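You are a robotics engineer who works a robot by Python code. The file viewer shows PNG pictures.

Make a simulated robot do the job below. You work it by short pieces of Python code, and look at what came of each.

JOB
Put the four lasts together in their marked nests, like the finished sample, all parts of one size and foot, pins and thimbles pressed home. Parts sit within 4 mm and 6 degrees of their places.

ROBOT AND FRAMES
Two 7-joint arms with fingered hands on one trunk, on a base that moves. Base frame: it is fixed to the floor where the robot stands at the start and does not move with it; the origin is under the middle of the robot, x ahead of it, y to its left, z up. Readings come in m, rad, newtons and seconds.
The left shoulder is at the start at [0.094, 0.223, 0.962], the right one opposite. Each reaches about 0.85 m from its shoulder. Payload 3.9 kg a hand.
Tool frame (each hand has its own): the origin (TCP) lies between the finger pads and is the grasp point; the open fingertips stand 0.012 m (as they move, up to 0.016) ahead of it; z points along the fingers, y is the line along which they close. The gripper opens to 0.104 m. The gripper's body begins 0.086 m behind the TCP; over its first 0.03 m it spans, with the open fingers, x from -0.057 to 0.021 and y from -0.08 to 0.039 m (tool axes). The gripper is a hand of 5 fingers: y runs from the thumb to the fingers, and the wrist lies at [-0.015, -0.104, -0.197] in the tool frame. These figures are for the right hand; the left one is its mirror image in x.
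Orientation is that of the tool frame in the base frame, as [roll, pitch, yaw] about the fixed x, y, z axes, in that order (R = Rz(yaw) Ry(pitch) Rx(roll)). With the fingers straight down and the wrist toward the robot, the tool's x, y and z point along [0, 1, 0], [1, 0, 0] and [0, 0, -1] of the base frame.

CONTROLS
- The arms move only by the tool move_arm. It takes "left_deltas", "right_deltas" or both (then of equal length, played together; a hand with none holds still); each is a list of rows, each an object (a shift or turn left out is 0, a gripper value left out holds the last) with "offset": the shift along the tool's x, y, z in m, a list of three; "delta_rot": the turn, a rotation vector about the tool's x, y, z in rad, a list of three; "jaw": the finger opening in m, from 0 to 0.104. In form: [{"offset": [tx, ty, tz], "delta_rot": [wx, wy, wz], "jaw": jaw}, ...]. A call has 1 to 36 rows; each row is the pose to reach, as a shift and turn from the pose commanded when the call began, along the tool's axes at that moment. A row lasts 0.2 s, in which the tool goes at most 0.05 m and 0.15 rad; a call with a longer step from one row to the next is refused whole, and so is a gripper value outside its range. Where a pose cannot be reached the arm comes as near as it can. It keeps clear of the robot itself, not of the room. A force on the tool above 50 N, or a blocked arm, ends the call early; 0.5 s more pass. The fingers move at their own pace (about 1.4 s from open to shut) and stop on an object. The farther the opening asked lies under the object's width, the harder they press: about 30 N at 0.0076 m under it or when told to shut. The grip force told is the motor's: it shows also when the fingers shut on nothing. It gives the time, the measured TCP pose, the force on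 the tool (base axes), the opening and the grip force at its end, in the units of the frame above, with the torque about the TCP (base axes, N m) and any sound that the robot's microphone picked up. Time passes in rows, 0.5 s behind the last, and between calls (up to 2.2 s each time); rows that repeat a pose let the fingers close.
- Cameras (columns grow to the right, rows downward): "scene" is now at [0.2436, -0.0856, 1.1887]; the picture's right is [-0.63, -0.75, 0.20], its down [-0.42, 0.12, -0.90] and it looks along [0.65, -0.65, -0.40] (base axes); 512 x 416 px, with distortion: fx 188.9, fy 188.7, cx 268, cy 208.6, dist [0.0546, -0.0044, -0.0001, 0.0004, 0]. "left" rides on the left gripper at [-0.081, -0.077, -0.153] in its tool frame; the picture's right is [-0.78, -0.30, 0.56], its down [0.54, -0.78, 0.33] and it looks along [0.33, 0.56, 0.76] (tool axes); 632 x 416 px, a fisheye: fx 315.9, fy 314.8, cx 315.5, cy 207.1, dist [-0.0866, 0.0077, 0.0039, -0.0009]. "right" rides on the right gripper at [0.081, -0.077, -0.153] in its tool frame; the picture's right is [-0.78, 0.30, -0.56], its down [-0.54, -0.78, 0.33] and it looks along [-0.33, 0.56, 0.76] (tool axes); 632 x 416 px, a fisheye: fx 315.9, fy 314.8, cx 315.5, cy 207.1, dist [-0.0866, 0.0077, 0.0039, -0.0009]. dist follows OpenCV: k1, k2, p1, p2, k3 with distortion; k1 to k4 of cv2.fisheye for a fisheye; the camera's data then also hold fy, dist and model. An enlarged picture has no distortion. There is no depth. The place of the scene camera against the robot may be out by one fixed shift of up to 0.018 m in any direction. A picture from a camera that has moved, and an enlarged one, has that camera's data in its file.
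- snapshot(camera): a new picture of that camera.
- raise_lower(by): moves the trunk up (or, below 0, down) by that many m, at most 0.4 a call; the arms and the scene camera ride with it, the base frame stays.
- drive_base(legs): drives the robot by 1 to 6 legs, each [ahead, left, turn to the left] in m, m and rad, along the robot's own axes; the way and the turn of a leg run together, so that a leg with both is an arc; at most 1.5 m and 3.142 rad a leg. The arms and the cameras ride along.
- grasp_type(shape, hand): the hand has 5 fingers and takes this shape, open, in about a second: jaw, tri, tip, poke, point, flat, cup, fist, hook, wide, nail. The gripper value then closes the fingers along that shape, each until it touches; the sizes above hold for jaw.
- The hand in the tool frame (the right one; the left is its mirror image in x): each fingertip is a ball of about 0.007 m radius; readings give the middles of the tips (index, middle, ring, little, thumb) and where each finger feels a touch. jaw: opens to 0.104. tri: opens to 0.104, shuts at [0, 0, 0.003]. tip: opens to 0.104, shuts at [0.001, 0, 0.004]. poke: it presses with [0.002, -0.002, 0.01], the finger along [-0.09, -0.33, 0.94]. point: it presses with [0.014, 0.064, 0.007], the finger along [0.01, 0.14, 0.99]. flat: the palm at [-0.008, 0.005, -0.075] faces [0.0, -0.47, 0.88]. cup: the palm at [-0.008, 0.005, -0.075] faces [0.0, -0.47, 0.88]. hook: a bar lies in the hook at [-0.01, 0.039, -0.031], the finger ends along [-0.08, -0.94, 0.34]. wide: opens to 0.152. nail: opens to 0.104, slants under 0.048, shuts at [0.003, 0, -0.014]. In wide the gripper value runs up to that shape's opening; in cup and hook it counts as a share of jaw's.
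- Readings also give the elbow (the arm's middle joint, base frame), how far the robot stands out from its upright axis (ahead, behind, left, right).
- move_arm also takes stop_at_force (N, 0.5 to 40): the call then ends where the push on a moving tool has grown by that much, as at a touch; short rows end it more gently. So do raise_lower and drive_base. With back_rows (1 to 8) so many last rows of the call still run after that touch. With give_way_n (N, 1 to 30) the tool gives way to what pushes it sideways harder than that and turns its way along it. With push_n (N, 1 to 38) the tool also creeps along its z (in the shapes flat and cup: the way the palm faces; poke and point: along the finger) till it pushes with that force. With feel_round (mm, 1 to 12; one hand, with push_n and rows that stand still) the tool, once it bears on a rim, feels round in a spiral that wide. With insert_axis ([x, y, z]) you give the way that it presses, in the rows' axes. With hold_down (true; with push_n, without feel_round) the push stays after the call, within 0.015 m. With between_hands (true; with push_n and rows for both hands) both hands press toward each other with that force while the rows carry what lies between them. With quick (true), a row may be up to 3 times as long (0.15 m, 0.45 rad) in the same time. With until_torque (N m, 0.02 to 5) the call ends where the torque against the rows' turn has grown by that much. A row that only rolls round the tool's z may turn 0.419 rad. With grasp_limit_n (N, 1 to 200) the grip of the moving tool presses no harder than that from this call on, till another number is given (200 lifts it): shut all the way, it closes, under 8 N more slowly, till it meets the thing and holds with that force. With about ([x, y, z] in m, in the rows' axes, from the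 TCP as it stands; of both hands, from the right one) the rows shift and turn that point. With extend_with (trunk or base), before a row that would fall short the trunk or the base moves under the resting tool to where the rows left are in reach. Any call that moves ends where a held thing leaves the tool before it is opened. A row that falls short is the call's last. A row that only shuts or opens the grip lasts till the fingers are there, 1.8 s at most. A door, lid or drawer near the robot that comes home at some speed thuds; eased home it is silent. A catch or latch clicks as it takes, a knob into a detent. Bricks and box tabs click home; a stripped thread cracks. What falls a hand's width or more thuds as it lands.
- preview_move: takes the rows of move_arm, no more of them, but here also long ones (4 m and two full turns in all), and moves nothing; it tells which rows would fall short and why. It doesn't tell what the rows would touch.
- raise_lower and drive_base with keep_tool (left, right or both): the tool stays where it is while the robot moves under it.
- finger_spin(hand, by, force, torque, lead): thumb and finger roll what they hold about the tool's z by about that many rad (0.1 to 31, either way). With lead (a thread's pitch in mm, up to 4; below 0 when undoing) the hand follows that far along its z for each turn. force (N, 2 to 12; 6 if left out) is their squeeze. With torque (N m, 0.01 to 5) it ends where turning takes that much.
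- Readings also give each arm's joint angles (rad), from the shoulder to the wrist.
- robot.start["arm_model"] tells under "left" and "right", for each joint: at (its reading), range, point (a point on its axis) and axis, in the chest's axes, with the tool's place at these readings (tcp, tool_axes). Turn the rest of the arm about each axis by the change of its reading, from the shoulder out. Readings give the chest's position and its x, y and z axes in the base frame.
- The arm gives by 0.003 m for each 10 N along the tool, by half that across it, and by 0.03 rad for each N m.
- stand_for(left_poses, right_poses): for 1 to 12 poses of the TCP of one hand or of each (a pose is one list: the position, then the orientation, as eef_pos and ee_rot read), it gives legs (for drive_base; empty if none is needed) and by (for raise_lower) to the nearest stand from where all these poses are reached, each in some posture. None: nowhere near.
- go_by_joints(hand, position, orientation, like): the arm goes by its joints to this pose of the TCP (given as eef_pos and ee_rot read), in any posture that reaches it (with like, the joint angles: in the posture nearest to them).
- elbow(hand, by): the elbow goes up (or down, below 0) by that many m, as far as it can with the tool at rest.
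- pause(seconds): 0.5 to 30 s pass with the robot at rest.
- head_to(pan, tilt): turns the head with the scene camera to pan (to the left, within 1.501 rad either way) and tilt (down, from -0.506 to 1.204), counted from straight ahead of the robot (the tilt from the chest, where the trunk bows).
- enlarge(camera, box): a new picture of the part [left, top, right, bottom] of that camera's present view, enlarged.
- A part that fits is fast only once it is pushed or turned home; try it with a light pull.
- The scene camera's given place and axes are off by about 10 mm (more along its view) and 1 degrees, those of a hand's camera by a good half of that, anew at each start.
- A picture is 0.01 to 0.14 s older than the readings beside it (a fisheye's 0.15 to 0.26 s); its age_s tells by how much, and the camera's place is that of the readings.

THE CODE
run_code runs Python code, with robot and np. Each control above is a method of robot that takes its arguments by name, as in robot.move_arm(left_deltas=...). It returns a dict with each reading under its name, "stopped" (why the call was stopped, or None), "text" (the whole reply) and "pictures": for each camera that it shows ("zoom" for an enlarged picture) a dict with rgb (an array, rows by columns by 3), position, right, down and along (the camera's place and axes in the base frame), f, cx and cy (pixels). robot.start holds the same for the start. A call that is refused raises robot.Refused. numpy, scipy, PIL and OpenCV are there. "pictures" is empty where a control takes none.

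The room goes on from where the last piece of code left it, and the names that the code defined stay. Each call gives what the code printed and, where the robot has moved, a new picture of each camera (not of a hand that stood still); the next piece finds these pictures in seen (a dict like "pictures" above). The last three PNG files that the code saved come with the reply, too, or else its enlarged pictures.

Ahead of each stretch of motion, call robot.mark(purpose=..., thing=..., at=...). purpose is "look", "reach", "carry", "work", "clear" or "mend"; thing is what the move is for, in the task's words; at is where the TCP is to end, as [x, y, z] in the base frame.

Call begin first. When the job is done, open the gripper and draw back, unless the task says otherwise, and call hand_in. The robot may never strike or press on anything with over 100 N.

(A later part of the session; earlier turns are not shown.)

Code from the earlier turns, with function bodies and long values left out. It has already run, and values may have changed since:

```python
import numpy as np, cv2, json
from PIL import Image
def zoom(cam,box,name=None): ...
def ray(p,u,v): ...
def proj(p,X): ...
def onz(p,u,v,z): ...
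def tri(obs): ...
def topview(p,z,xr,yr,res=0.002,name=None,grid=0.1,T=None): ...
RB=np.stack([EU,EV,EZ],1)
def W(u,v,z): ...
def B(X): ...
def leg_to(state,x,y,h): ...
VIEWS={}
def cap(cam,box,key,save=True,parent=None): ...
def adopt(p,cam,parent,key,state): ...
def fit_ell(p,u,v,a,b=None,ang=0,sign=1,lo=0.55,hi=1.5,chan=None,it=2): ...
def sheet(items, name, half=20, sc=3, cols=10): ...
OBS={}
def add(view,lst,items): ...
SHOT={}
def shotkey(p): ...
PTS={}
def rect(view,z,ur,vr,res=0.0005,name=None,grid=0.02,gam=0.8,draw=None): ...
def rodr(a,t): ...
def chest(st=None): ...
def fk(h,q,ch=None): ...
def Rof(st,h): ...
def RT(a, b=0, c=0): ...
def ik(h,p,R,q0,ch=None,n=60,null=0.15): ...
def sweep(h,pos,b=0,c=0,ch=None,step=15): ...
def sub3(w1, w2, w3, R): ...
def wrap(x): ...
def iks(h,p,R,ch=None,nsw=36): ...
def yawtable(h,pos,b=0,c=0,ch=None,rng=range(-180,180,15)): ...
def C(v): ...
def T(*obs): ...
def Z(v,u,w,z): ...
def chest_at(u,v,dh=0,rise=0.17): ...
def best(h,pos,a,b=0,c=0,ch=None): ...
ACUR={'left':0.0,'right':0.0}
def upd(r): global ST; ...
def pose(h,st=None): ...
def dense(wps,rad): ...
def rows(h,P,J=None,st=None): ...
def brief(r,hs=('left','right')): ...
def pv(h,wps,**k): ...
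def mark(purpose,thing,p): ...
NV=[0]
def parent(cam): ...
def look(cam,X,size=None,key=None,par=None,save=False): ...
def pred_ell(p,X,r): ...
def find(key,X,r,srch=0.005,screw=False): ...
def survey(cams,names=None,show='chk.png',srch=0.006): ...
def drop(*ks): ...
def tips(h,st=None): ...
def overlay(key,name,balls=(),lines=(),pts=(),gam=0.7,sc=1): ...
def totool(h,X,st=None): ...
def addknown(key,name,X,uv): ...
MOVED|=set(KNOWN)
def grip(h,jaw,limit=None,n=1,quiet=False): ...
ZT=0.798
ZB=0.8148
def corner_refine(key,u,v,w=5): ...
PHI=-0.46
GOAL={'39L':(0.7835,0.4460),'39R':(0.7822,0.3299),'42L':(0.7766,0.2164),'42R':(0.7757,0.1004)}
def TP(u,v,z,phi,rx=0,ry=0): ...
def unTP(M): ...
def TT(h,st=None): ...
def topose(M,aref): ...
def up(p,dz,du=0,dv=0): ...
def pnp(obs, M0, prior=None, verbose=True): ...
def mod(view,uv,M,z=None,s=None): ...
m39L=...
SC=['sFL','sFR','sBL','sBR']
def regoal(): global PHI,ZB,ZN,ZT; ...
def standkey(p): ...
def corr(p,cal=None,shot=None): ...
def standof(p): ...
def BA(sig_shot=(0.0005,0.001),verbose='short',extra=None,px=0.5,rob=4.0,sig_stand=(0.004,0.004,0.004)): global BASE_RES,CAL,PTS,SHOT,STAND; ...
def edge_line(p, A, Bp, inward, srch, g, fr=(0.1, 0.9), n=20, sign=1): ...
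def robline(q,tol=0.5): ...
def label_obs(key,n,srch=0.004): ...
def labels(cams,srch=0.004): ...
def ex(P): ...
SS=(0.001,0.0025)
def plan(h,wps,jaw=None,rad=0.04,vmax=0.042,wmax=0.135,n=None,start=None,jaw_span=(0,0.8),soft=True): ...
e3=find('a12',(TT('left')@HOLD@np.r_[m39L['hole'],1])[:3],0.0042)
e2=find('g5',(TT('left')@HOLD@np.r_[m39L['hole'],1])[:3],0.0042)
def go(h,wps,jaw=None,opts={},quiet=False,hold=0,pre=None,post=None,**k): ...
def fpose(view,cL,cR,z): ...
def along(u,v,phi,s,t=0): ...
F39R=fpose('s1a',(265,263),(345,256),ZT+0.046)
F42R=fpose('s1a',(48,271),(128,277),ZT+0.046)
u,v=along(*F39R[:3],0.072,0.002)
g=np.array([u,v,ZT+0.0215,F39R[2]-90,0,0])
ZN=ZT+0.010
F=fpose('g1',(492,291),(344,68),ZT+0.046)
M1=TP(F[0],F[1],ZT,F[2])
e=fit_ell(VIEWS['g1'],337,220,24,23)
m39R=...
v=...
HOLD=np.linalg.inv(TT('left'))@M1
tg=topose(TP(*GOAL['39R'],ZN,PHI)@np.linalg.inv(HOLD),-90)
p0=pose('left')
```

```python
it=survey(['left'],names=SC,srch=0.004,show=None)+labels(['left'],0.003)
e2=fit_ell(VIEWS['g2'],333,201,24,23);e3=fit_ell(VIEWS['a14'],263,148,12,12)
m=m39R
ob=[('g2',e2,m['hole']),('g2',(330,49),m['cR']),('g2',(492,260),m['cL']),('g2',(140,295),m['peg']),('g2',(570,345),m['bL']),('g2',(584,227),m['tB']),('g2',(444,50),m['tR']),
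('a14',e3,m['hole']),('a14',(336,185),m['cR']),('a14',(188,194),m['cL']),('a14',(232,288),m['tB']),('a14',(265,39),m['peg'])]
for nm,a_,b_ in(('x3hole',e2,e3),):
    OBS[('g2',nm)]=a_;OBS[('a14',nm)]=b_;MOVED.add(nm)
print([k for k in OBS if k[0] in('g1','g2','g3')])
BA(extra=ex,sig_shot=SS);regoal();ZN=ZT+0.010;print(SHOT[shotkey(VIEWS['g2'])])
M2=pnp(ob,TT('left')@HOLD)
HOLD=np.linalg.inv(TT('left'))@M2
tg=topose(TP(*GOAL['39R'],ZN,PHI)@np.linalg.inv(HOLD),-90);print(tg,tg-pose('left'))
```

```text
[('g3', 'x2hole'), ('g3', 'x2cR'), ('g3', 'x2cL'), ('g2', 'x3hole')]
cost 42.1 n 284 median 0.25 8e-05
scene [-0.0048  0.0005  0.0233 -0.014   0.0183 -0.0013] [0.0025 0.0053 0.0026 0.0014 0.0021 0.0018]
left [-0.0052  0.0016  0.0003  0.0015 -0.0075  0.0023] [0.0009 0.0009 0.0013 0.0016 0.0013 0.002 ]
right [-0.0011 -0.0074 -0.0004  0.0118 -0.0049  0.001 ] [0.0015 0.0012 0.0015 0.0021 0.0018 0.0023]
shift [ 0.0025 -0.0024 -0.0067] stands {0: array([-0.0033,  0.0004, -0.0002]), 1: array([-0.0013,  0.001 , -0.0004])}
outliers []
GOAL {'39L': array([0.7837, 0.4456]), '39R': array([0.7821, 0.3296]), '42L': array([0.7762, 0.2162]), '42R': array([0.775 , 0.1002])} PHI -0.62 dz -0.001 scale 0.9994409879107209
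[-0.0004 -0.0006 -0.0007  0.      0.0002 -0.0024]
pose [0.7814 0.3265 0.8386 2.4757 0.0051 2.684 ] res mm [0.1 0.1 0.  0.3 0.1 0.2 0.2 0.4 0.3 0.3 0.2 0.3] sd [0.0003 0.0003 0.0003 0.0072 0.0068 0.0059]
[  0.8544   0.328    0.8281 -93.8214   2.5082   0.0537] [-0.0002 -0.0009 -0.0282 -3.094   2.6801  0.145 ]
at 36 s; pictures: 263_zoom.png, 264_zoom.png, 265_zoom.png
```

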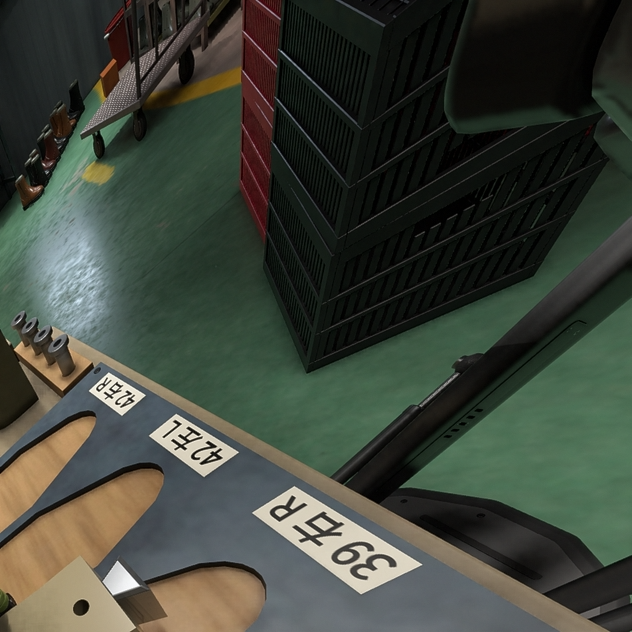

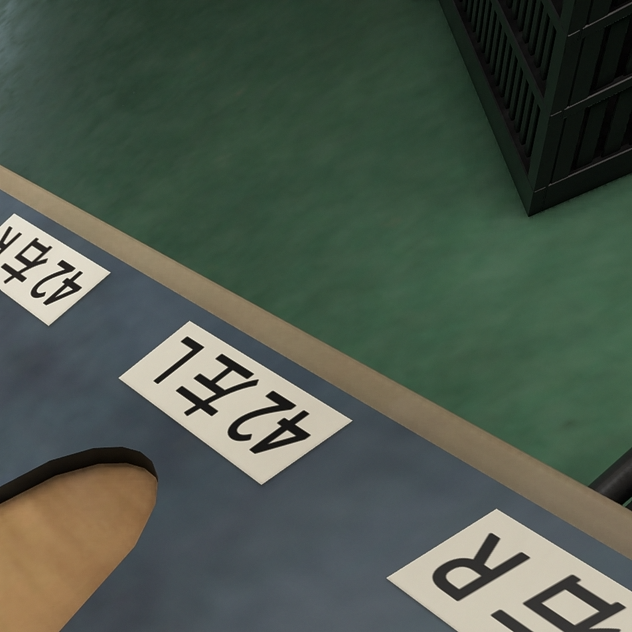

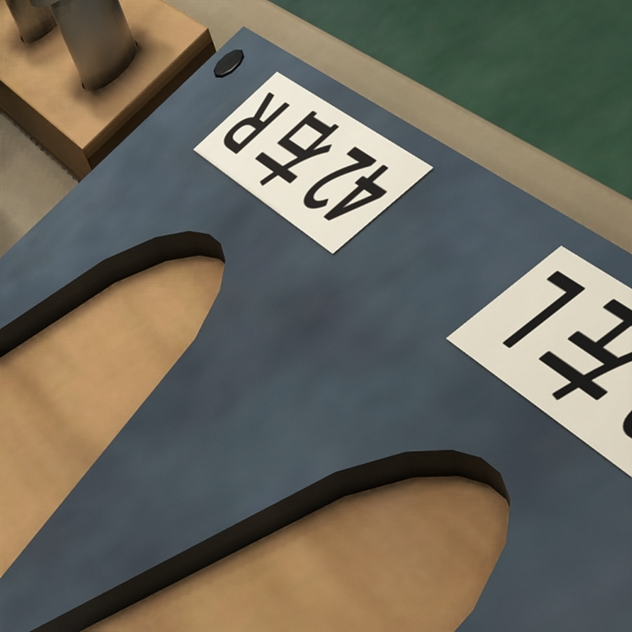

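```python
def key(pre='k'):
    NV[0]+=1;return '%s%d'%(pre,NV[0])
def holecheck(h,M,mp,r=0.0042,name='t1.png'):
    X=(M@np.r_[mp,1])[:3];ks=[look(c,X,size=s) for c,s in((h,120),('scene',70))];es=[find(k,X,r) for k in ks]
    ims=[cv2.resize(VIEWS[k]['rgb'],None,fx=416/VIEWS[k]['rgb'].shape[0],fy=416/VIEWS[k]['rgb'].shape[0],interpolation=cv2.INTER_AREA) for k in ks]
    Image.fromarray(np.hstack(ims)).save(name)
    if None in es:print('not found',es);return None
    out=T(*[(k,e[0],e[1]) for k,e in zip(ks,es)]);print('hole at',out,'by hold',B(X));return out[0]
tg2=up(tg,0,0.0005)
r=go('left',[up(tg2,0.011),up(tg2,-0.005)],vmax=0.005,wmax=0.025,rad=0.003,soft=False,opts={'stop_at_force':8})
print(unTP(TT('left')@HOLD),GOAL['39R'])
holecheck('left',TT('left')@HOLD,m39R['hole'])
```

```text
t 38.8 stopped: stopped in row 9 (left hand): the force on the tool changed by as much as was asked; the commanded pose now lies on the row's line, as far along as the tool got
  left [  0.8539   0.3281   0.8298 -93.9932   2.521    0.0913] F [-0.2 -0.1 -2.3] T [-0.08  0.05  0.  ] w 0.0785 gf 29.8 q [1.051, 0.717, -1.218, 1.838, 1.506, -1.086, -0.689] el [0.7  0.68 1.02]
  > left_touch: [[-0.0059, 0.0349, 0.005], [0.0113, 0.0347, 0.0049], [0.0277, 0.0338, 0.0017], -, [-0.0005, -0.0442, 0.0054]]
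  > left joints allow a turn about the tool's z of: [2.793, -2.094]
  > stopped in row 9 (left hand): the force on the tool changed by as much as was asked; the commanded pose now lies on the row's line, as far along as the tool got
  err [-0.0011  0.0001  0.0067 -0.1718  0.0128  0.0375] 9 rows
[ 0.7815  0.3299  0.8086 -0.7856  0.0367 -0.0149] (0.7820729963873922, 0.3295761873800288)
hole at (array([0.7971, 0.3305, 0.8539]), array([0.4, 0.4])) by hold [0.7967 0.3303 0.8546]
at 39 s; pictures: scene, left, t1.png
```

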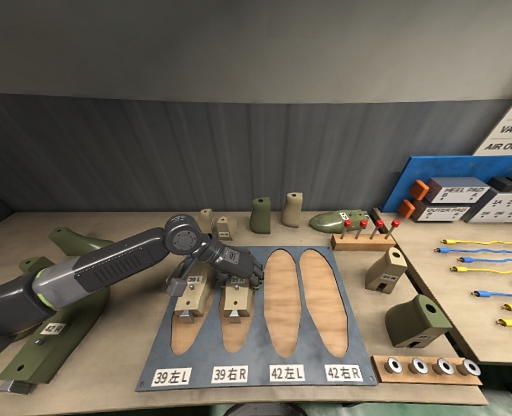

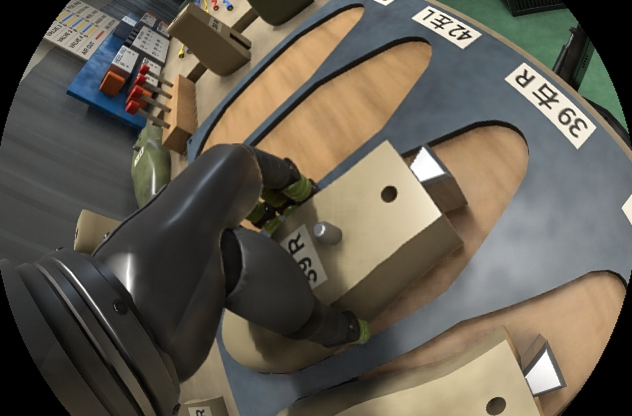

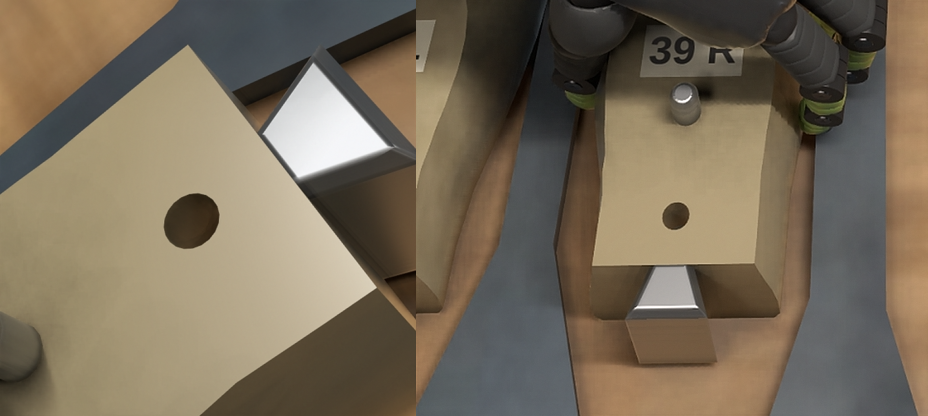

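```python
th,_=T(('s0a',111,91),('l0a',202,207),('l1e',144,426));print('thimble',th,_)
print('pin top',Z('l0a',160,213,th[2]+0.012),Z('s0a',51,64,th[2]+0.012),Z('l1e',93,446,th[2]+0.012))
def onu(view,u,v,u0):
    o,d=ray(C(view),u,v);o=B(o);d=B(d);return o+d*(u0-o[0])/d[0]
for uv in[(150,100),(158,108),(160,128),(170,160),(190,195),(202,230)]:print('s0a',onu('s0a',*uv,0.78))
print('back top',Z('l1e',179,420,0.929),Z('s1h',68,78,0.929),'back low',Z('l1e',327,365,0.815),Z('s1h',270,190,0.815))
F42R=fpose('s1a',(48,271),(128,277),ZT+0.046);print(F42R)
for uv in[(331,300),(331,340),(333,400),(339,470)]:print('f42R left top',Z('l1e',*uv,0.843))
for uv in[(178,297),(200,255),(225,222),(255,190),(290,150),(312,110)]:print('f42R right low',Z('s1a',*uv,0.805))
look('scene',W(0.77,0.76,0.85),size=110,key='a15',save=True)
```

```text
thimble [0.7856 0.8271 0.9367] [1.2 1.  0.2]
pin top [0.7817 0.87   0.9487] [0.7832 0.8715 0.9487] [0.7863 0.868  0.9487]
s0a [0.78   0.7896 0.9393]
s0a [0.78   0.7844 0.9341]
s0a [0.78   0.7869 0.9174]
s0a [0.78   0.785  0.8913]
s0a [0.78   0.7746 0.8637]
s0a [0.78   0.7712 0.8331]
back top [0.781  0.7986 0.929 ] [0.7917 0.8012 0.929 ] back low [0.7845 0.7756 0.815 ] [0.7895 0.7771 0.815 ]
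(np.float64(0.6875108856648201), np.float64(0.7196099709040364), np.float64(-5.002200410617252), np.float64(0.05634625504775611))
f42R left top [0.8214 0.731  0.843 ]
f42R left top [0.7964 0.7367 0.843 ]
f42R left top [0.7602 0.7427 0.843 ]
f42R left top [0.72   0.7457 0.843 ]
f42R right low [0.6833 0.6805 0.805 ]
f42R right low [0.71   0.6827 0.805 ]
f42R right low [0.7326 0.6786 0.805 ]
f42R right low [0.7561 0.6699 0.805 ]
f42R right low [0.788 0.66  0.805]
f42R right low [0.8235 0.6605 0.805 ]
at 39 s; pictures: a15.png
```

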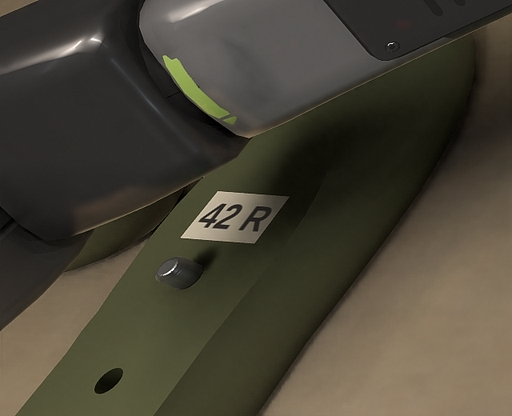

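```python
u,v=along(*F42R[:3],0.072,0.0);g=np.array([u,v,ZT+0.0215,F42R[2]-90,0,0]);print(g)
mark('clear','forepart 39R',up(pose('left'),0.07))
r=grip('left',0.094,quiet=True)
mark('reach','forepart 42R',g)
p0=pose('left')
r=go('left',[up(p0,0.075),up(g,0.095),up(g,0.05)],jaw=0.098,rad=0.035,vmax=0.04)
look('scene',W(0.77,0.76,0.87),size=110,key='a16',save=True)
```

```text
[  0.7592   0.7133   0.8185 -95.0022   0.       0.    ]
t 44.9 stopped: None
  left [  0.7612   0.7116   0.8682 -94.91    -0.0573  -0.0913] F [-0.1 -0.5  0. ] T [-0.02 -0.01 -0.01] w 0.097 gf 0.2 q [0.812, 1.595, -1.042, 1.642, 2.232, -1.353, -1.759] el [0.5  0.81 1.15]
  > left joints allow a turn about the tool's z of: [1.92, -1.396]
  err [ 0.002  -0.0017 -0.0003  0.0922 -0.0573 -0.0913] 17 rows
at 45 s; pictures: scene, left, a16.png
```

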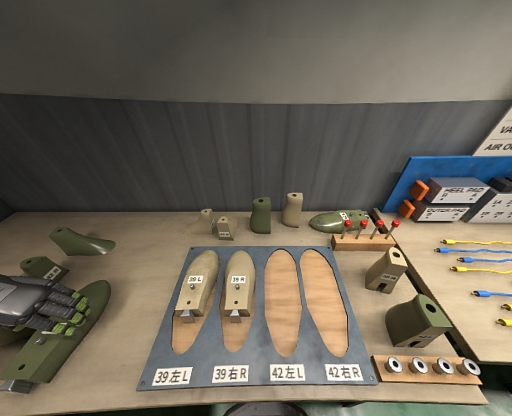

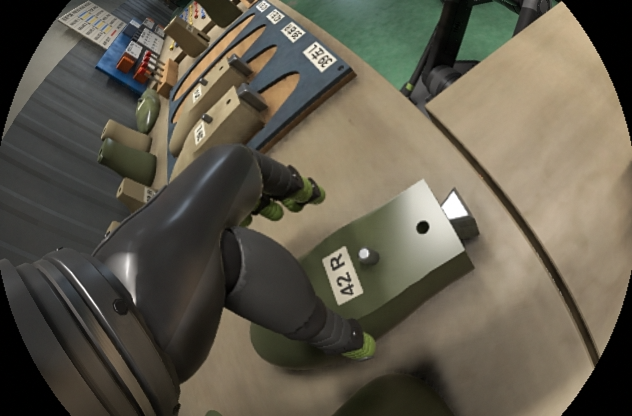

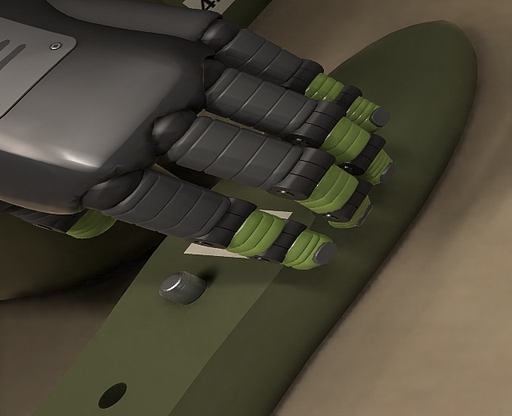

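```python
cap('left',[290,160,530,400],'a17')
cap('left',[310,310,450,416],'a18',save=False)
th=np.linspace(0,6.283,30);tp=B(tips('left'))+(g[:3]-pose('left')[:3])
rect('a18',0.815,(0.70,0.83),(0.72,0.83),res=0.0002,name='t1.png',draw=[np.stack([t[0]+0.008*np.cos(th),t[1]+0.008*np.sin(th)],1) for t in tp],gam=0.55)
print(tp)
```

```text
[[0.7485 0.6637 0.8135]
 [0.7653 0.6581 0.8147]
 [0.7833 0.6556 0.8189]
 [0.798  0.6556 0.8359]
 [0.7648 0.769  0.8155]]
at 45 s; pictures: a17.png, t1.png
```

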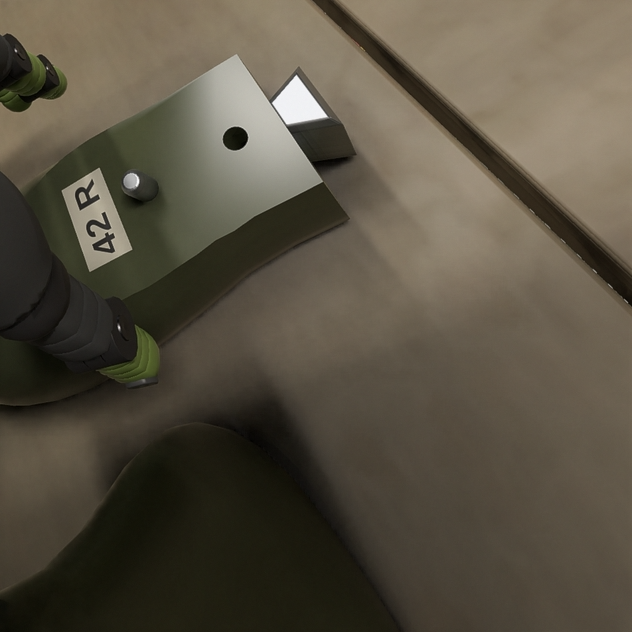

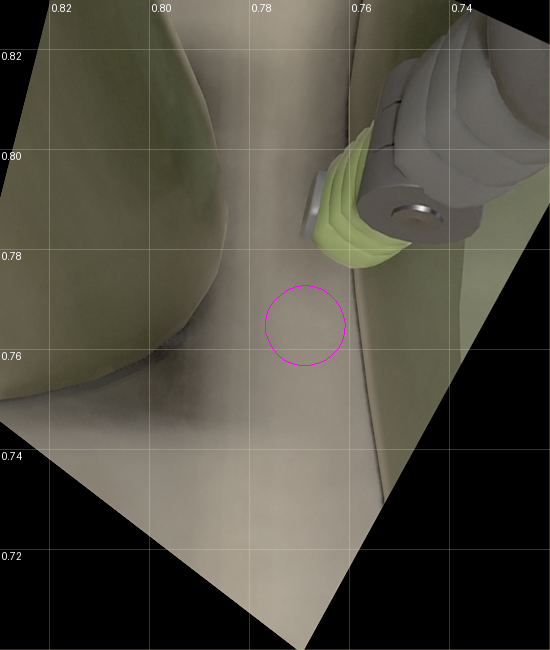

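```python
g[1]-=0.0005
r=go('left',[g],jaw=0.103,jaw_span=(0,0.2),vmax=0.005,soft=False,opts={'stop_at_force':6},hold=1)
cap('left',[270,130,470,330],'g42R')
```

```text
t 47.7 stopped: None
  left [  0.7592   0.714    0.819  -94.91    -0.0573  -0.0913] F [-0.2  0.3 -0.8] T [0.01 0.03 0.03] w 0.0977 gf 0.0 q [0.742, 1.543, -1.094, 1.587, 2.225, -1.265, -1.845] el [0.51 0.82 1.14]
  > left joints allow a turn about the tool's z of: [1.745, -1.222]
  err [-0.0001  0.0011  0.0005  0.0922 -0.0573 -0.0913] 13 rows
at 48 s; pictures: scene, left, g42R.png
```

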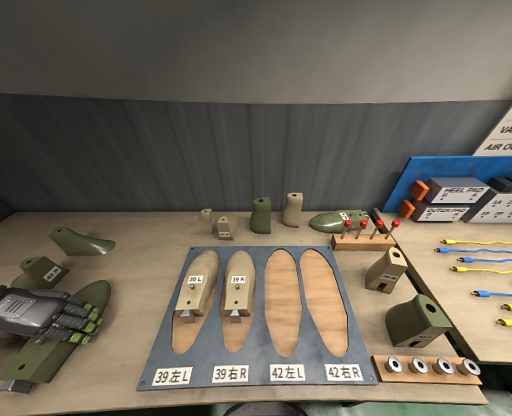

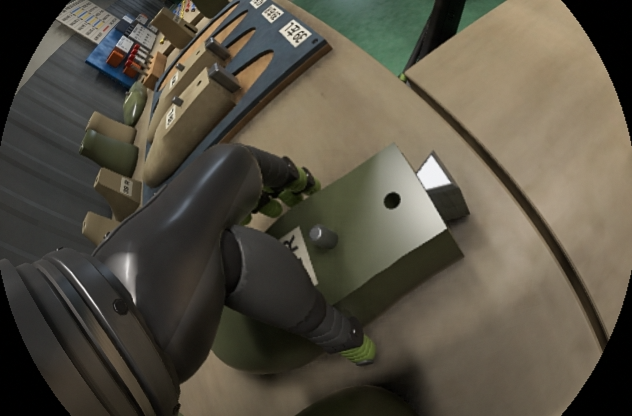

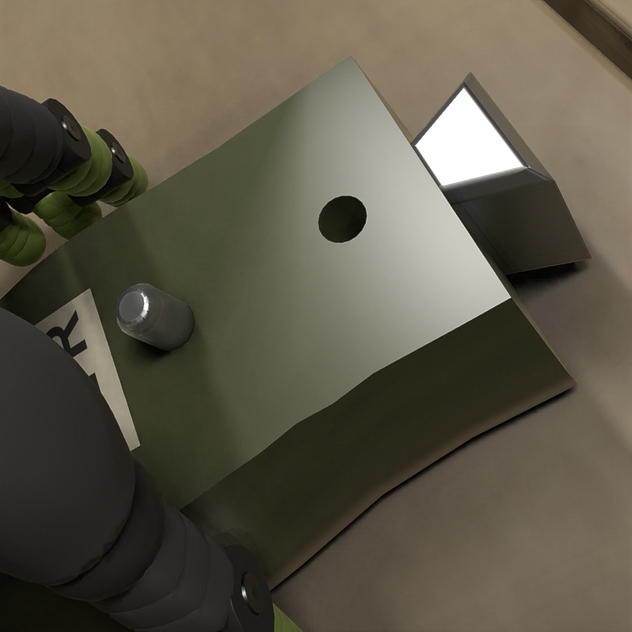

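```python
def fmodel(view,cL,cR,hole,peg,extra):
    F=fpose(view,cL,cR,ZT+0.046);M=TP(F[0],F[1],ZT,F[2]);e=fit_ell(VIEWS[view],*hole,23,22)
    m={'hole':mod(view,e,M,z=0.046),'cR':mod(view,cR,M,z=0.046),'cL':mod(view,cL,M,z=0.046),'peg':mod(view,peg,M,z=0.060)}
    for k,(uv,s) in extra.items():m[k]=mod(view,uv,M,s=s)
    print(F,m);return M,m
M1,m42R=fmodel('g42R',(511,297),(352,56),(342,219),(132,305),{'bL':((576,384),0),'tB':((591,259),-0.016),'tR':((470,72),-0.016)})
MOVED.add('f42R')
r=grip('left',0.0)
HOLD=np.linalg.inv(TT('left'))@M1
tg=topose(TP(*GOAL['42R'],ZN,PHI)@np.linalg.inv(HOLD),-90);tg[3]-=2;tg[4]+=2;print(tg)
mark('carry','forepart 42R',tg)
p0=pose('left')
wp=[up(p0,0.105,0,-0.008),up(tg,0.10),up(tg,0.03)]
pv('left',wp)
r=go('left',wp,rad=0.035,vmax=0.036)
cap('left',[270,130,470,330],'g42Rb')
look('scene',(TT('left')@HOLD)[:3,3]+[0,0,0.03],size=80,key='a19',save=True)
```

```text
(np.float64(0.687621034561319), np.float64(0.7210530262024769), np.float64(-5.1521908097284035), np.float64(0.05513551443869743)) {'hole': array([0.0163, 0.0007, 0.046 ]), 'cR': array([-0.    , -0.0276,  0.046 ]), 'cL': array([-0.    ,  0.0276,  0.046 ]), 'peg': array([0.0536, 0.0008, 0.06  ]), 'bL': array([0.    , 0.0351, 0.0134]), 'tB': array([-0.016 ,  0.0053, -0.0193]), 'tR': array([-0.016 , -0.023 ,  0.0261])}
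t 49.8 stopped: None
  left [  0.7589   0.7138   0.8195 -95.0819   0.1146   0.1485] F [1.4 1.3 1.2] T [ 0.04 -0.01 -0.06] w 0.0842 gf 30.0 q [0.744, 1.546, -1.094, 1.593, 2.22, -1.262, -1.843] el [0.51 0.81 1.14]
  > left_mean force: [0.23, 0.13, 0.43]
  > left_touch: [[-0.0045, 0.0398, 0.0056], [0.0106, 0.0405, 0.0053], [0.0284, 0.0408, 0.0011], -, [0.0, -0.0453, 0.005]]
  > right_mean force: [0.02, 0.05, 0.05]
  > left joints allow a turn about the tool's z of: [1.745, -1.222]
  tips [[-0.0054, 0.0443, 0.0049], [0.0107, 0.0449, 0.0048], [0.0279, 0.045, 0.0002], [0.042, 0.0411, -0.0116], [-0.0004, -0.0504, 0.0044]]
[  0.8466   0.0986   0.8295 -92.5451   2.1146   0.1485]
22 rows: every row is in reach
left fingertips at the last pose, as now bent (base frame): [[0.612, -0.576, 0.853], [0.622, -0.589, 0.855], [0.633, -0.602, 0.86], [0.644, -0.61, 0.872], [0.687, -0.519, 0.855]]
t 51.4 stopped: stopped in row 6 (left hand): the held thing left the tool; the commanded pose is now the measured one
  left [  0.7627   0.6795   0.923  -94.7954   0.2865   0.1485] F [0.1 0.4 0.4] T [ 0.   -0.01 -0.02] w 0.0218 gf 0.2 q [0.845, 1.627, -0.92, 1.777, 2.232, -1.403, -1.581] el [0.49 0.82 1.16]
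  > left joints allow a turn about the tool's z of: [1.92, -1.222]
  > stopped in row 6 (left hand): the held thing left the tool; the commanded pose is now the measured one
  err [-0.0839  0.5808  0.0635 -2.2503 -1.8281 -0.    ] 25 rows
at 52 s; pictures: scene, left, g42Rb.png
```

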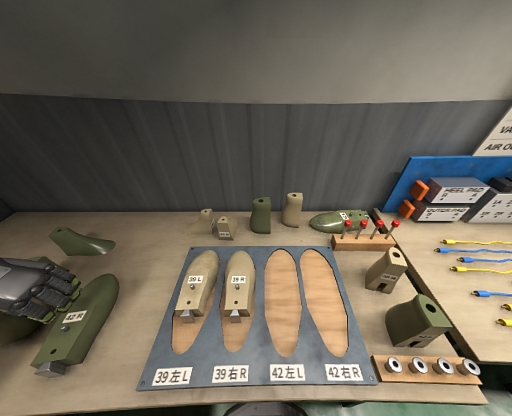

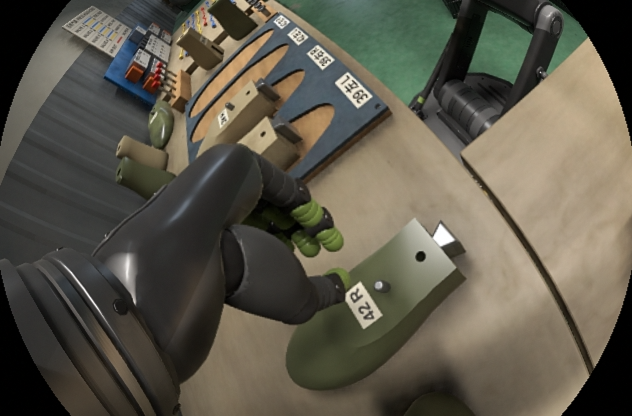

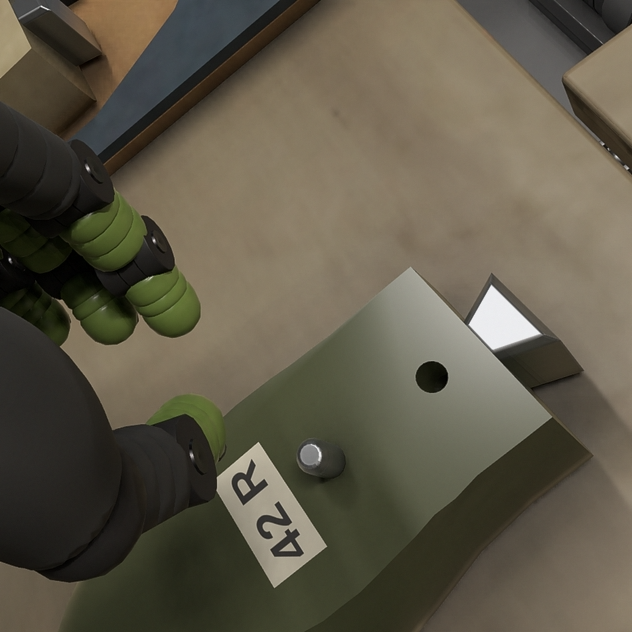

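```python
print(r['text'][-400:])
cap('left',[280,190,500,410],'a20')
look('scene',W(0.76,0.67,0.83),size=130,key='a21',save=True)
# rear face profile of the 39R forepart in its nest
k=look('scene',W(0.782,0.33,0.83),size=50,key='a22',save=False)
p=C('a22');zs=np.arange(0.86,0.80,-0.0001);vs=np.arange(0.375,0.285,-0.0001);ZZ,VV=np.meshgrid(zs,vs,indexing='ij')
P=np.stack([0.782+0*ZZ.ravel(),VV.ravel(),ZZ.ravel()],1)@RB.T;uv=proj(p,P).astype(np.float32)
Image.fromarray(cv2.remap(p['rgb'],uv[:,0].reshape(ZZ.shape),uv[:,1].reshape(ZZ.shape),cv2.INTER_CUBIC)).save('t1.png')
```

```text
runk travel left (down, up): [-0.269, 0.123]
robot x, y, heading: [0.5006, -0.1466, -0.835]
stands out: [0.433, 0.386, 0.611, 0.593]
chest position: [0.487, -0.1352, 1.1546]
chest axes: [[0.6696, -0.7407, -0.0545], [0.7418, 0.6707, -0.0008], [0.0372, -0.0399, 0.9985]]
head pan, tilt: [0.0, 0.649]
stopped in row 6 (left hand): the held thing left the tool; the commanded pose is now the measured one
at 52 s; pictures: a20.png, a21.png, t1.png
```

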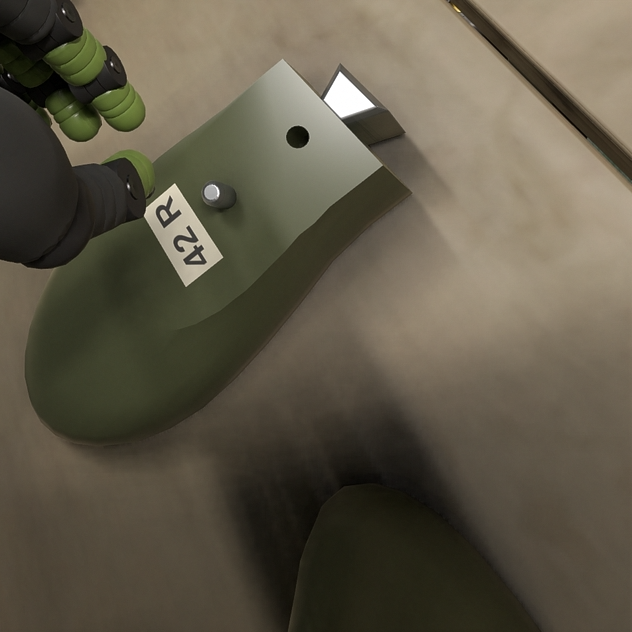

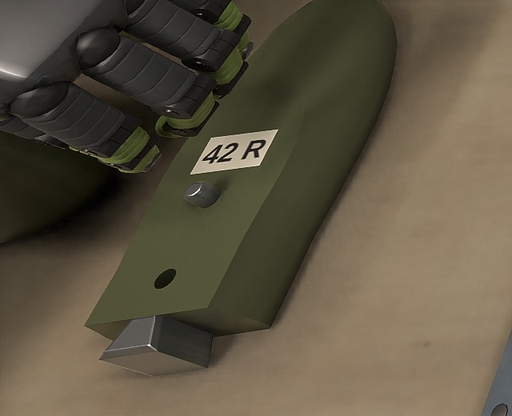

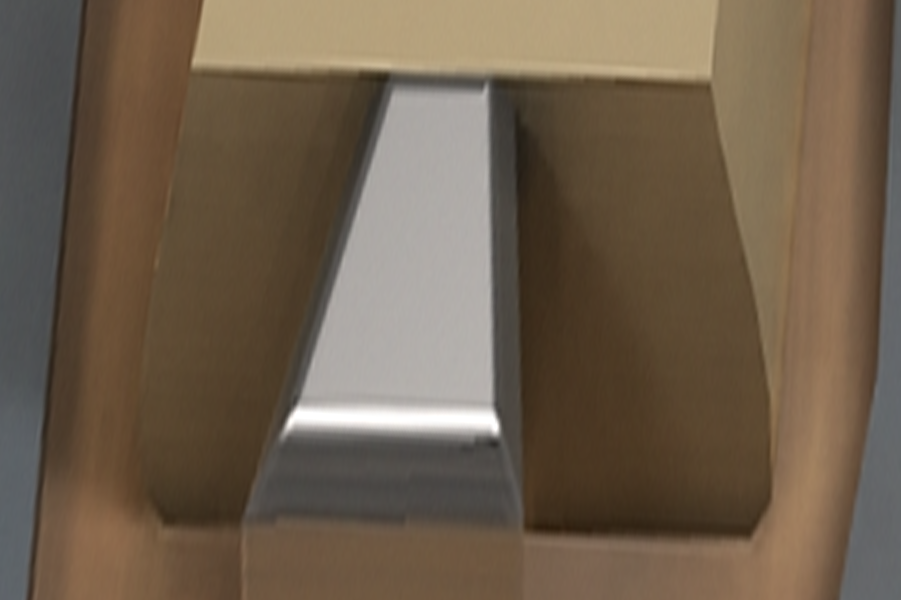

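```python
m=m42R
ob=[('a20',fit_ell(VIEWS['a20'],297,137,11,11),m['hole']),('a20',(283,59),m['cR']),('a20',(383,166),m['cL']),('a20',(211,191),m['peg']),('a21',fit_ell(VIEWS['a21'],165,279,13,8,-35),m['hole']),('a21',(208,308),m['cR']),('a21',(84,325),m['cL'])]
F=fpose('a20',(383,166),(283,59),ZT+0.046);print(F)
M1=pnp(ob,TP(F[0],F[1],ZT,F[2]),prior=[0.02,0.02,0.001,0.003,0.003,0.3]);F=unTP(M1)
for uv in[(411,193),(370,225),(330,270),(295,318),(255,365),(200,410),(150,436)]:print('L',mod('a20',uv,M1,z=0.006))
for uv in[(273,326),(300,262),(325,212),(350,170),(375,125),(394,70)]:print('R',mod('a21',uv,M1,z=0.005))
u,v=along(F[0],F[1],F[3],0.083,0.002);g=np.array([u,v,ZT+0.0155,F[3]-90,-3,0]);print(g)
```

```text
(np.float64(0.7069165619988195), np.float64(0.680987779789451), np.float64(5.967306856875248), np.float64(0.05589460526400214))
pose [ 0.7073  0.6806  0.7964  5.886  -0.0162  0.0036] res mm [0.3 0.4 0.7 0.2 1.6 2.  1.6] sd [0.0002 0.0003 0.0004 0.003  0.003  0.0054]
L [-0.0001  0.0334  0.006 ]
L [0.0206 0.0338 0.006 ]
L [0.0452 0.0384 0.006 ]
L [0.0693 0.045  0.006 ]
L [0.0953 0.0503 0.006 ]
L [0.1278 0.052  0.006 ]
L [0.1556 0.049  0.006 ]
R [ 0.0012 -0.0372  0.005 ]
R [ 0.0313 -0.0361  0.005 ]
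R [ 0.0568 -0.0374  0.005 ]
R [ 0.0796 -0.0411  0.005 ]
R [ 0.1062 -0.0442  0.005 ]
R [ 0.1429 -0.0406  0.005 ]
[  0.7896   0.6911   0.8125 -84.114   -3.       0.    ]
at 52 s; pictures: none, as the robot has not moved
```

```python
u,v=along(F[0],F[1],F[3],0.086,0.003);g=np.array([u,v,ZT+0.0152,F[3]-90,-3,0]);print(g)
mark('mend','forepart 42R',g)
r=go('left',[up(g,0.075),up(g,0.03)],jaw=0.104,jaw_span=None,vmax=0.012,rad=0.02,soft=False)
r=go('left',[g],vmax=0.005,soft=False,opts={'stop_at_force':6})
if not r['stopped']:
    r=grip('left',0.0);print(B(tips('left')))
cap('left',[270,130,470,330],'g42Rc')
```

```text
[  0.7925   0.6924   0.8122 -84.114   -3.       0.    ]
t 54.5 stopped: None
  left [  0.792    0.6917   0.8411 -84.1384  -3.2086   0.034 ] F [ 0.1  0.3 -0.5] T [-0.01 -0.01 -0.04] w 0.0978 gf 0.0 q [0.749, 1.485, -0.979, 1.593, 2.173, -1.264, -1.543] el [0.52 0.81 1.13]
  > left joints allow a turn about the tool's z of: [2.094, -1.047]
  err [-0.0005 -0.0008 -0.0011 -0.0244 -0.2086  0.034 ] 10 rows
t 56.7 stopped: None
  left [  0.7926   0.6948   0.8143 -84.1957  -3.2086  -0.034 ] F [0.3 0.2 0.2] T [0.01 0.04 0.02] w 0.0987 gf 0.0 q [0.71, 1.447, -0.998, 1.548, 2.164, -1.225, -1.59] el [0.52 0.81 1.11]
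  > left joints allow a turn about the tool's z of: [1.92, -0.873]
  err [ 0.0001  0.0024  0.0021 -0.0817 -0.2086 -0.034 ] 8 rows
t 57.9 stopped: None
  left [  0.7925   0.6952   0.8148 -84.1957  -3.2086   0.034 ] F [-0.1  1.6  0.9] T [0.17 0.08 0.04] w 0.0858 gf 29.3 q [0.712, 1.449, -0.998, 1.548, 2.164, -1.225, -1.588] el [0.52 0.81 1.12]
  > left_mean force: [-0.2, -0.26, 0.42]
  > left_touch: [[-0.0065, 0.0391, -0.0108], [0.01, 0.0439, 0.0025], [0.0263, 0.0439, 0.0004], -, [-0.0001, -0.0434, 0.0028]]
  > right_mean force: [0.12, 0.16, 0.1]
  > left joints allow a turn about the tool's z of: [1.92, -0.873]
  tips [[-0.0067, 0.0499, 0.005], [0.0111, 0.049, 0.0039], [0.0279, 0.0491, -0.0005], [0.0427, 0.0473, -0.0134], [-0.0009, -0.0486, 0.0036]]
[[0.7906 0.6448 0.8102]
 [0.8083 0.6475 0.8103]
 [0.8252 0.6491 0.8137]
 [0.8404 0.6525 0.8258]
 [0.7865 0.7434 0.8113]]
at 58 s; pictures: scene, left, g42Rc.png
```

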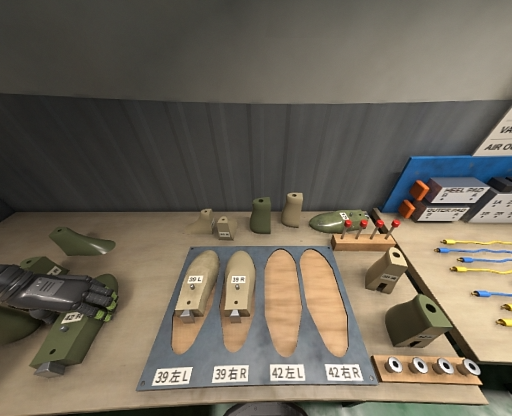

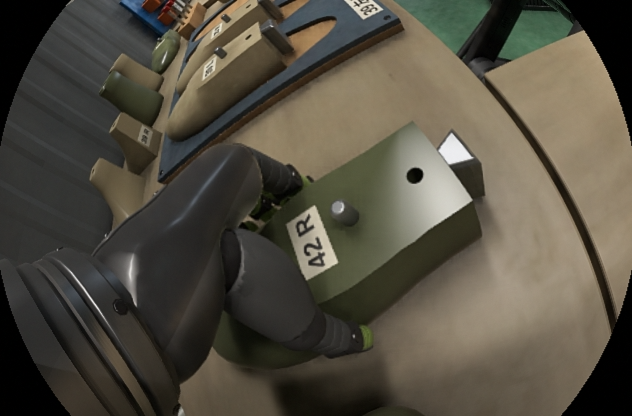

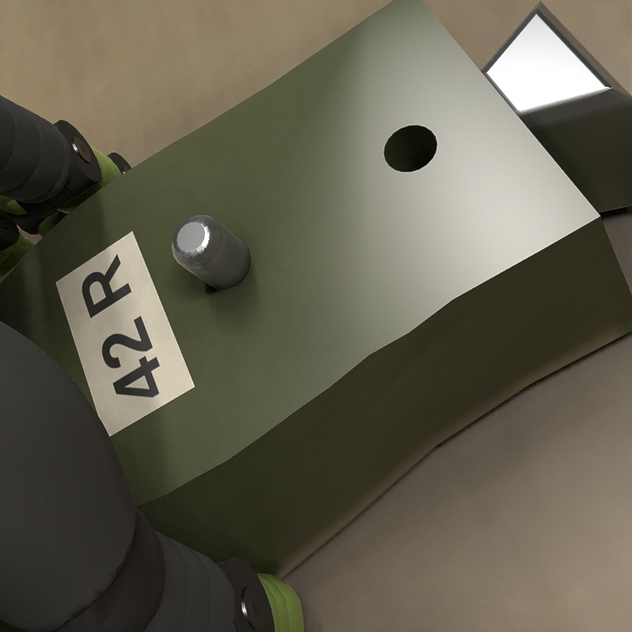

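```python
mark('carry','forepart 42R',(0.861,0.103,0.825))
p0=pose('left')
r=go('left',[up(p0,0.015)],vmax=0.006,soft=False,hold=1)
print(r['left_fingertips'])
cap('left',[290,110,490,310],'g42Rd')
```

```text
t 59.6 stopped: None
  left [  0.7933   0.6937   0.8281 -84.253   -2.6356  -0.034 ] F [-0.1 -0.1 -4.9] T [ 0.02  0.02 -0.01] w 0.0861 gf 30.0 q [0.721, 1.473, -0.983, 1.58, 2.171, -1.232, -1.571] el [0.52 0.81 1.12]
  > left_touch: [[-0.0066, 0.0419, -0.0111], [0.0109, 0.0449, 0.0042], [0.0265, 0.0452, -0.0002], [0.0413, 0.0406, -0.0109], [-0.0003, -0.0423, 0.0041]]
  > left joints allow a turn about the tool's z of: [1.92, -0.873]
  err [ 0.0008 -0.0015 -0.0017 -0.0573  0.573  -0.0679] 6 rows
[[-0.0064, 0.0489, 0.0061], [0.0111, 0.049, 0.0039], [0.0279, 0.0491, -0.0005], [0.0429, 0.0457, -0.0142], [-0.0012, -0.0467, 0.0027]]
at 60 s; pictures: scene, left, g42Rd.png
```

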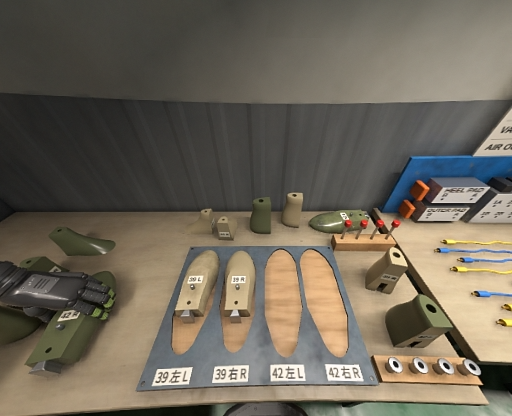

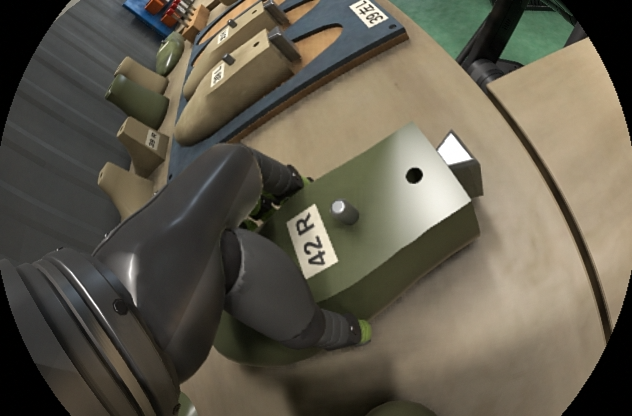

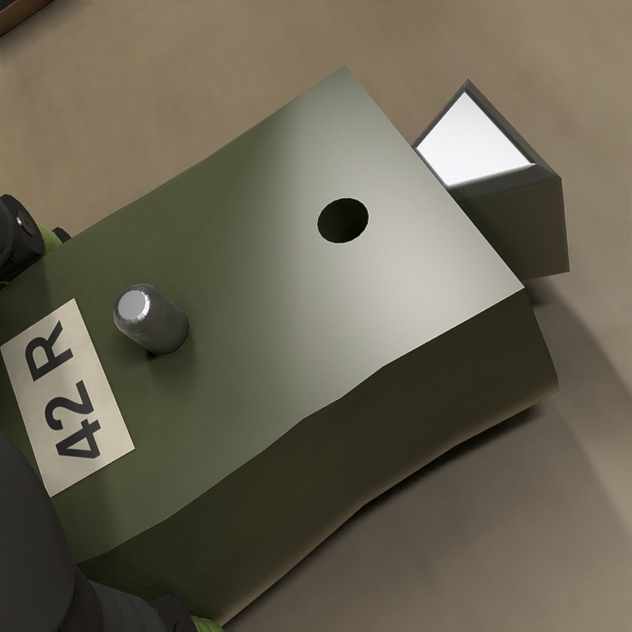

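```python
m=m42R
m['bL']=np.array([0,0.0334,0.004]);m['tR']=np.array([-0.016,-0.0127*1.077,0.0415]);m['tB']=np.array([-0.016,0.0148,0.002])
ob=[('g42Rd',fit_ell(VIEWS['g42Rd'],343,220,26,22,-20),m['hole']),('g42Rd',(345,66),m['cR']),('g42Rd',(524,289),m['cL']),('g42Rd',(133,304),m['peg']),('g42Rd',(469,79),m['tR']),('g42Rd',(569,271),m['tB'])]
M2=pnp(ob,M1)
HOLD=np.linalg.inv(TT('left'))@M2
tg=topose(TP(*GOAL['42R'],ZN,PHI)@np.linalg.inv(HOLD),-90);print(tg)
p0=pose('left')
wp=[up(p0,0.085,0.005,-0.01),up(tg,0.088),up(tg,0.024)]
r=go('left',wp,rad=0.04,vmax=0.028)
cap('left',[290,110,490,310],'g42Re')
look('scene',(TT('left')@HOLD)[:3,3]+[0,0,0.03],size=80,key='a23',save=True)
```

```text
pose [ 0.7095  0.6785  0.8068  6.5313 -3.2271 -1.5682] res mm [0.1 0.2 0.2 0.5 0.8 0.5] sd [0.0004 0.0005 0.0007 0.0087 0.0091 0.0066]
[  0.8606   0.1038   0.8262 -91.1627  -4.2412   3.1802]
t 66.5 stopped: None
  left [  0.8606   0.1039   0.8481 -91.1285  -4.4691   3.0706] F [ 0.  -0.3 -5.8] T [0.03 0.   0.03] w 0.0849 gf 30.4 q [1.189, 0.044, -1.292, 1.36, 1.363, -1.176, -0.37] el [0.78 0.48 1.02]
  > left_touch: [[-0.0072, 0.0417, -0.0101], [0.0114, 0.0457, 0.0041], [0.0264, 0.0461, 0.001], [0.0408, 0.0414, -0.0107], [-0.0004, -0.0421, 0.0039]]
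  > left joints allow a turn about the tool's z of: [1.047, -2.269]
  err [ 0.      0.0001 -0.0021  0.0342 -0.2278 -0.1095] 29 rows
at 67 s; pictures: scene, left, g42Re.png, a23.png
```

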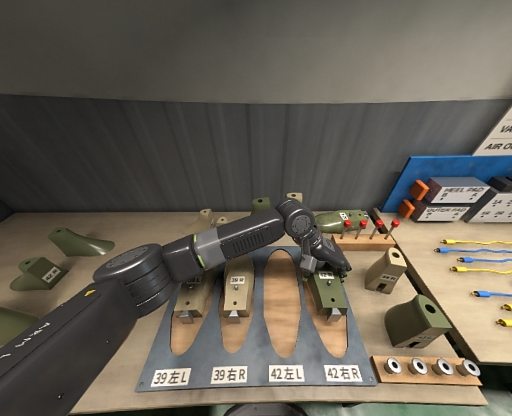

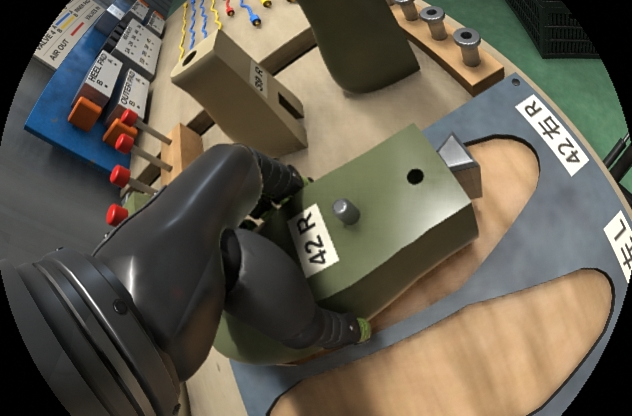

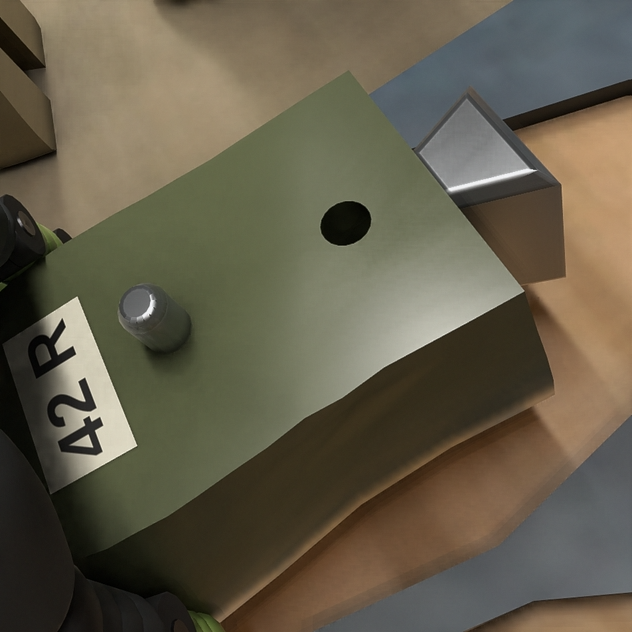

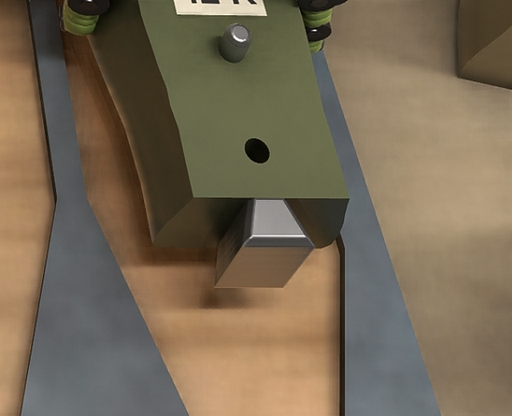

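```python
def tiny():
    Image.fromarray(np.zeros((8,8,3),np.uint8)).save('nil.png')
def recal(cams,names=None,show=None):
    it=survey(cams,names=names,srch=0.004,show=None)+labels([c for c in cams if c!='scene'],0.003)
    BA(extra=ex,sig_shot=SS,verbose=False)
    global ZN
    regoal();ZN=ZT+0.010
    print(len(it),'obs; shots',[np.round(SHOT.get(shotkey(parent(c)),np.zeros(6))*1000,1) for c in cams])
    if show and it:sheet(it,show,half=40,sc=1,cols=12)
recal(['left'],show='chk.png')
e2=fit_ell(VIEWS['g42Re'],345,223,26,22,-20);e3=fit_ell(VIEWS['a23'],257,151,14,10,50)
ob=[('g42Re',e2,m['hole']),('g42Re',(349,71),m['cR']),('g42Re',(524,291),m['cL']),('g42Re',(136,302),m['peg']),('g42Re',(470,89),m['tR']),('g42Re',(565,276),m['tB']),
('a23',e3,m['hole']),('a23',(349,199),m['cR']),('a23',(192,197),m['cL']),('a23',(238,32),m['peg']),('a23',(215,287),m['tB'])]
M2=pnp(ob,TT('left')@HOLD)
HOLD=np.linalg.inv(TT('left'))@M2
tg=topose(TP(*GOAL['42R'],ZN,PHI)@np.linalg.inv(HOLD),-90);print(tg,tg-pose('left'))
print(B(tips('left'))+(tg-pose('left'))[:3],ZB)
```

```text
GOAL {'39L': array([0.7837, 0.4457]), '39R': array([0.7821, 0.3297]), '42L': array([0.7761, 0.2163]), '42R': array([0.7749, 0.1004])} PHI -0.63 dz -0.001 scale 0.999214999486421
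8 obs; shots [array([-0.2, -0.3,  0.7,  0.1,  1.3, -0.1])]
pose [ 0.7752  0.0996  0.8287 -0.9016 -0.1177 -1.1529] res mm [0.1 0.3 0.4 0.7 1.4 0.8 0.3 0.9 0.4 0.6 1.2] sd [0.0004 0.0004 0.0005 0.0084 0.0081 0.0062]
[  0.8607   0.1051   0.8247 -90.8479  -5.6224   3.1843] [ 0.0001  0.0012 -0.0234  0.2806 -1.1533  0.1137]
[[0.8527 0.0567 0.8165]
 [0.8704 0.0541 0.8175]
 [0.8871 0.0542 0.8181]
 [0.9034 0.0578 0.833 ]
 [0.8615 0.1514 0.8243]] 0.8138122044430434
at 67 s; pictures: chk.png
```

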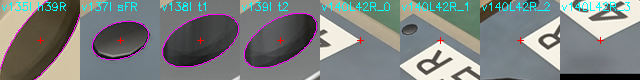

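```python
tg2=up(tg,0,0.0005);tg2[5]=2.2;tg2[4]=-5.2;tg2[1]-=0.0003
r=go('left',[up(tg2,0.012),up(tg2,-0.003)],vmax=0.005,wmax=0.025,rad=0.003,soft=False,opts={'stop_at_force':7})
print(unTP(TT('left')@HOLD),GOAL['42R'])
holecheck('left',TT('left')@HOLD,m42R['hole'])
```

```text
t 68.5 stopped: stopped in row 8 (left hand): the force on the tool changed by as much as was asked; the commanded pose now lies on the row's line, as far along as the tool got
  left [  0.8616   0.1034   0.8327 -90.7847  -4.9847   2.2685] F [ 0.1 -0.8 -3.3] T [-0.11 -0.05  0.04] w 0.0869 gf 30.2 q [1.154, 0.047, -1.292, 1.339, 1.358, -1.148, -0.398] el [0.77 0.48 1.01]
  > left_touch: [[-0.0065, 0.0413, -0.01], [0.0128, 0.047, 0.0053], [0.0274, 0.0462, 0.0013], [0.0414, 0.0417, -0.0107], [0.0002, -0.0412, 0.0037]]
  > left joints allow a turn about the tool's z of: [1.047, -2.269]
  > stopped in row 8 (left hand): the force on the tool changed by as much as was asked; the commanded pose now lies on the row's line, as far along as the tool got
  err [ 0.0004 -0.0014  0.011   0.0632  0.2153  0.0685] 8 rows
[ 0.776   0.0982  0.8142 -0.4793 -0.9148 -0.6335] (0.7748824920511835, 0.10041867914230351)
hole at (array([0.7924, 0.0985, 0.8561]), array([0.6, 0.6])) by hold [0.7918 0.0996 0.8604]
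at 69 s; pictures: scene, left, t1.png
```

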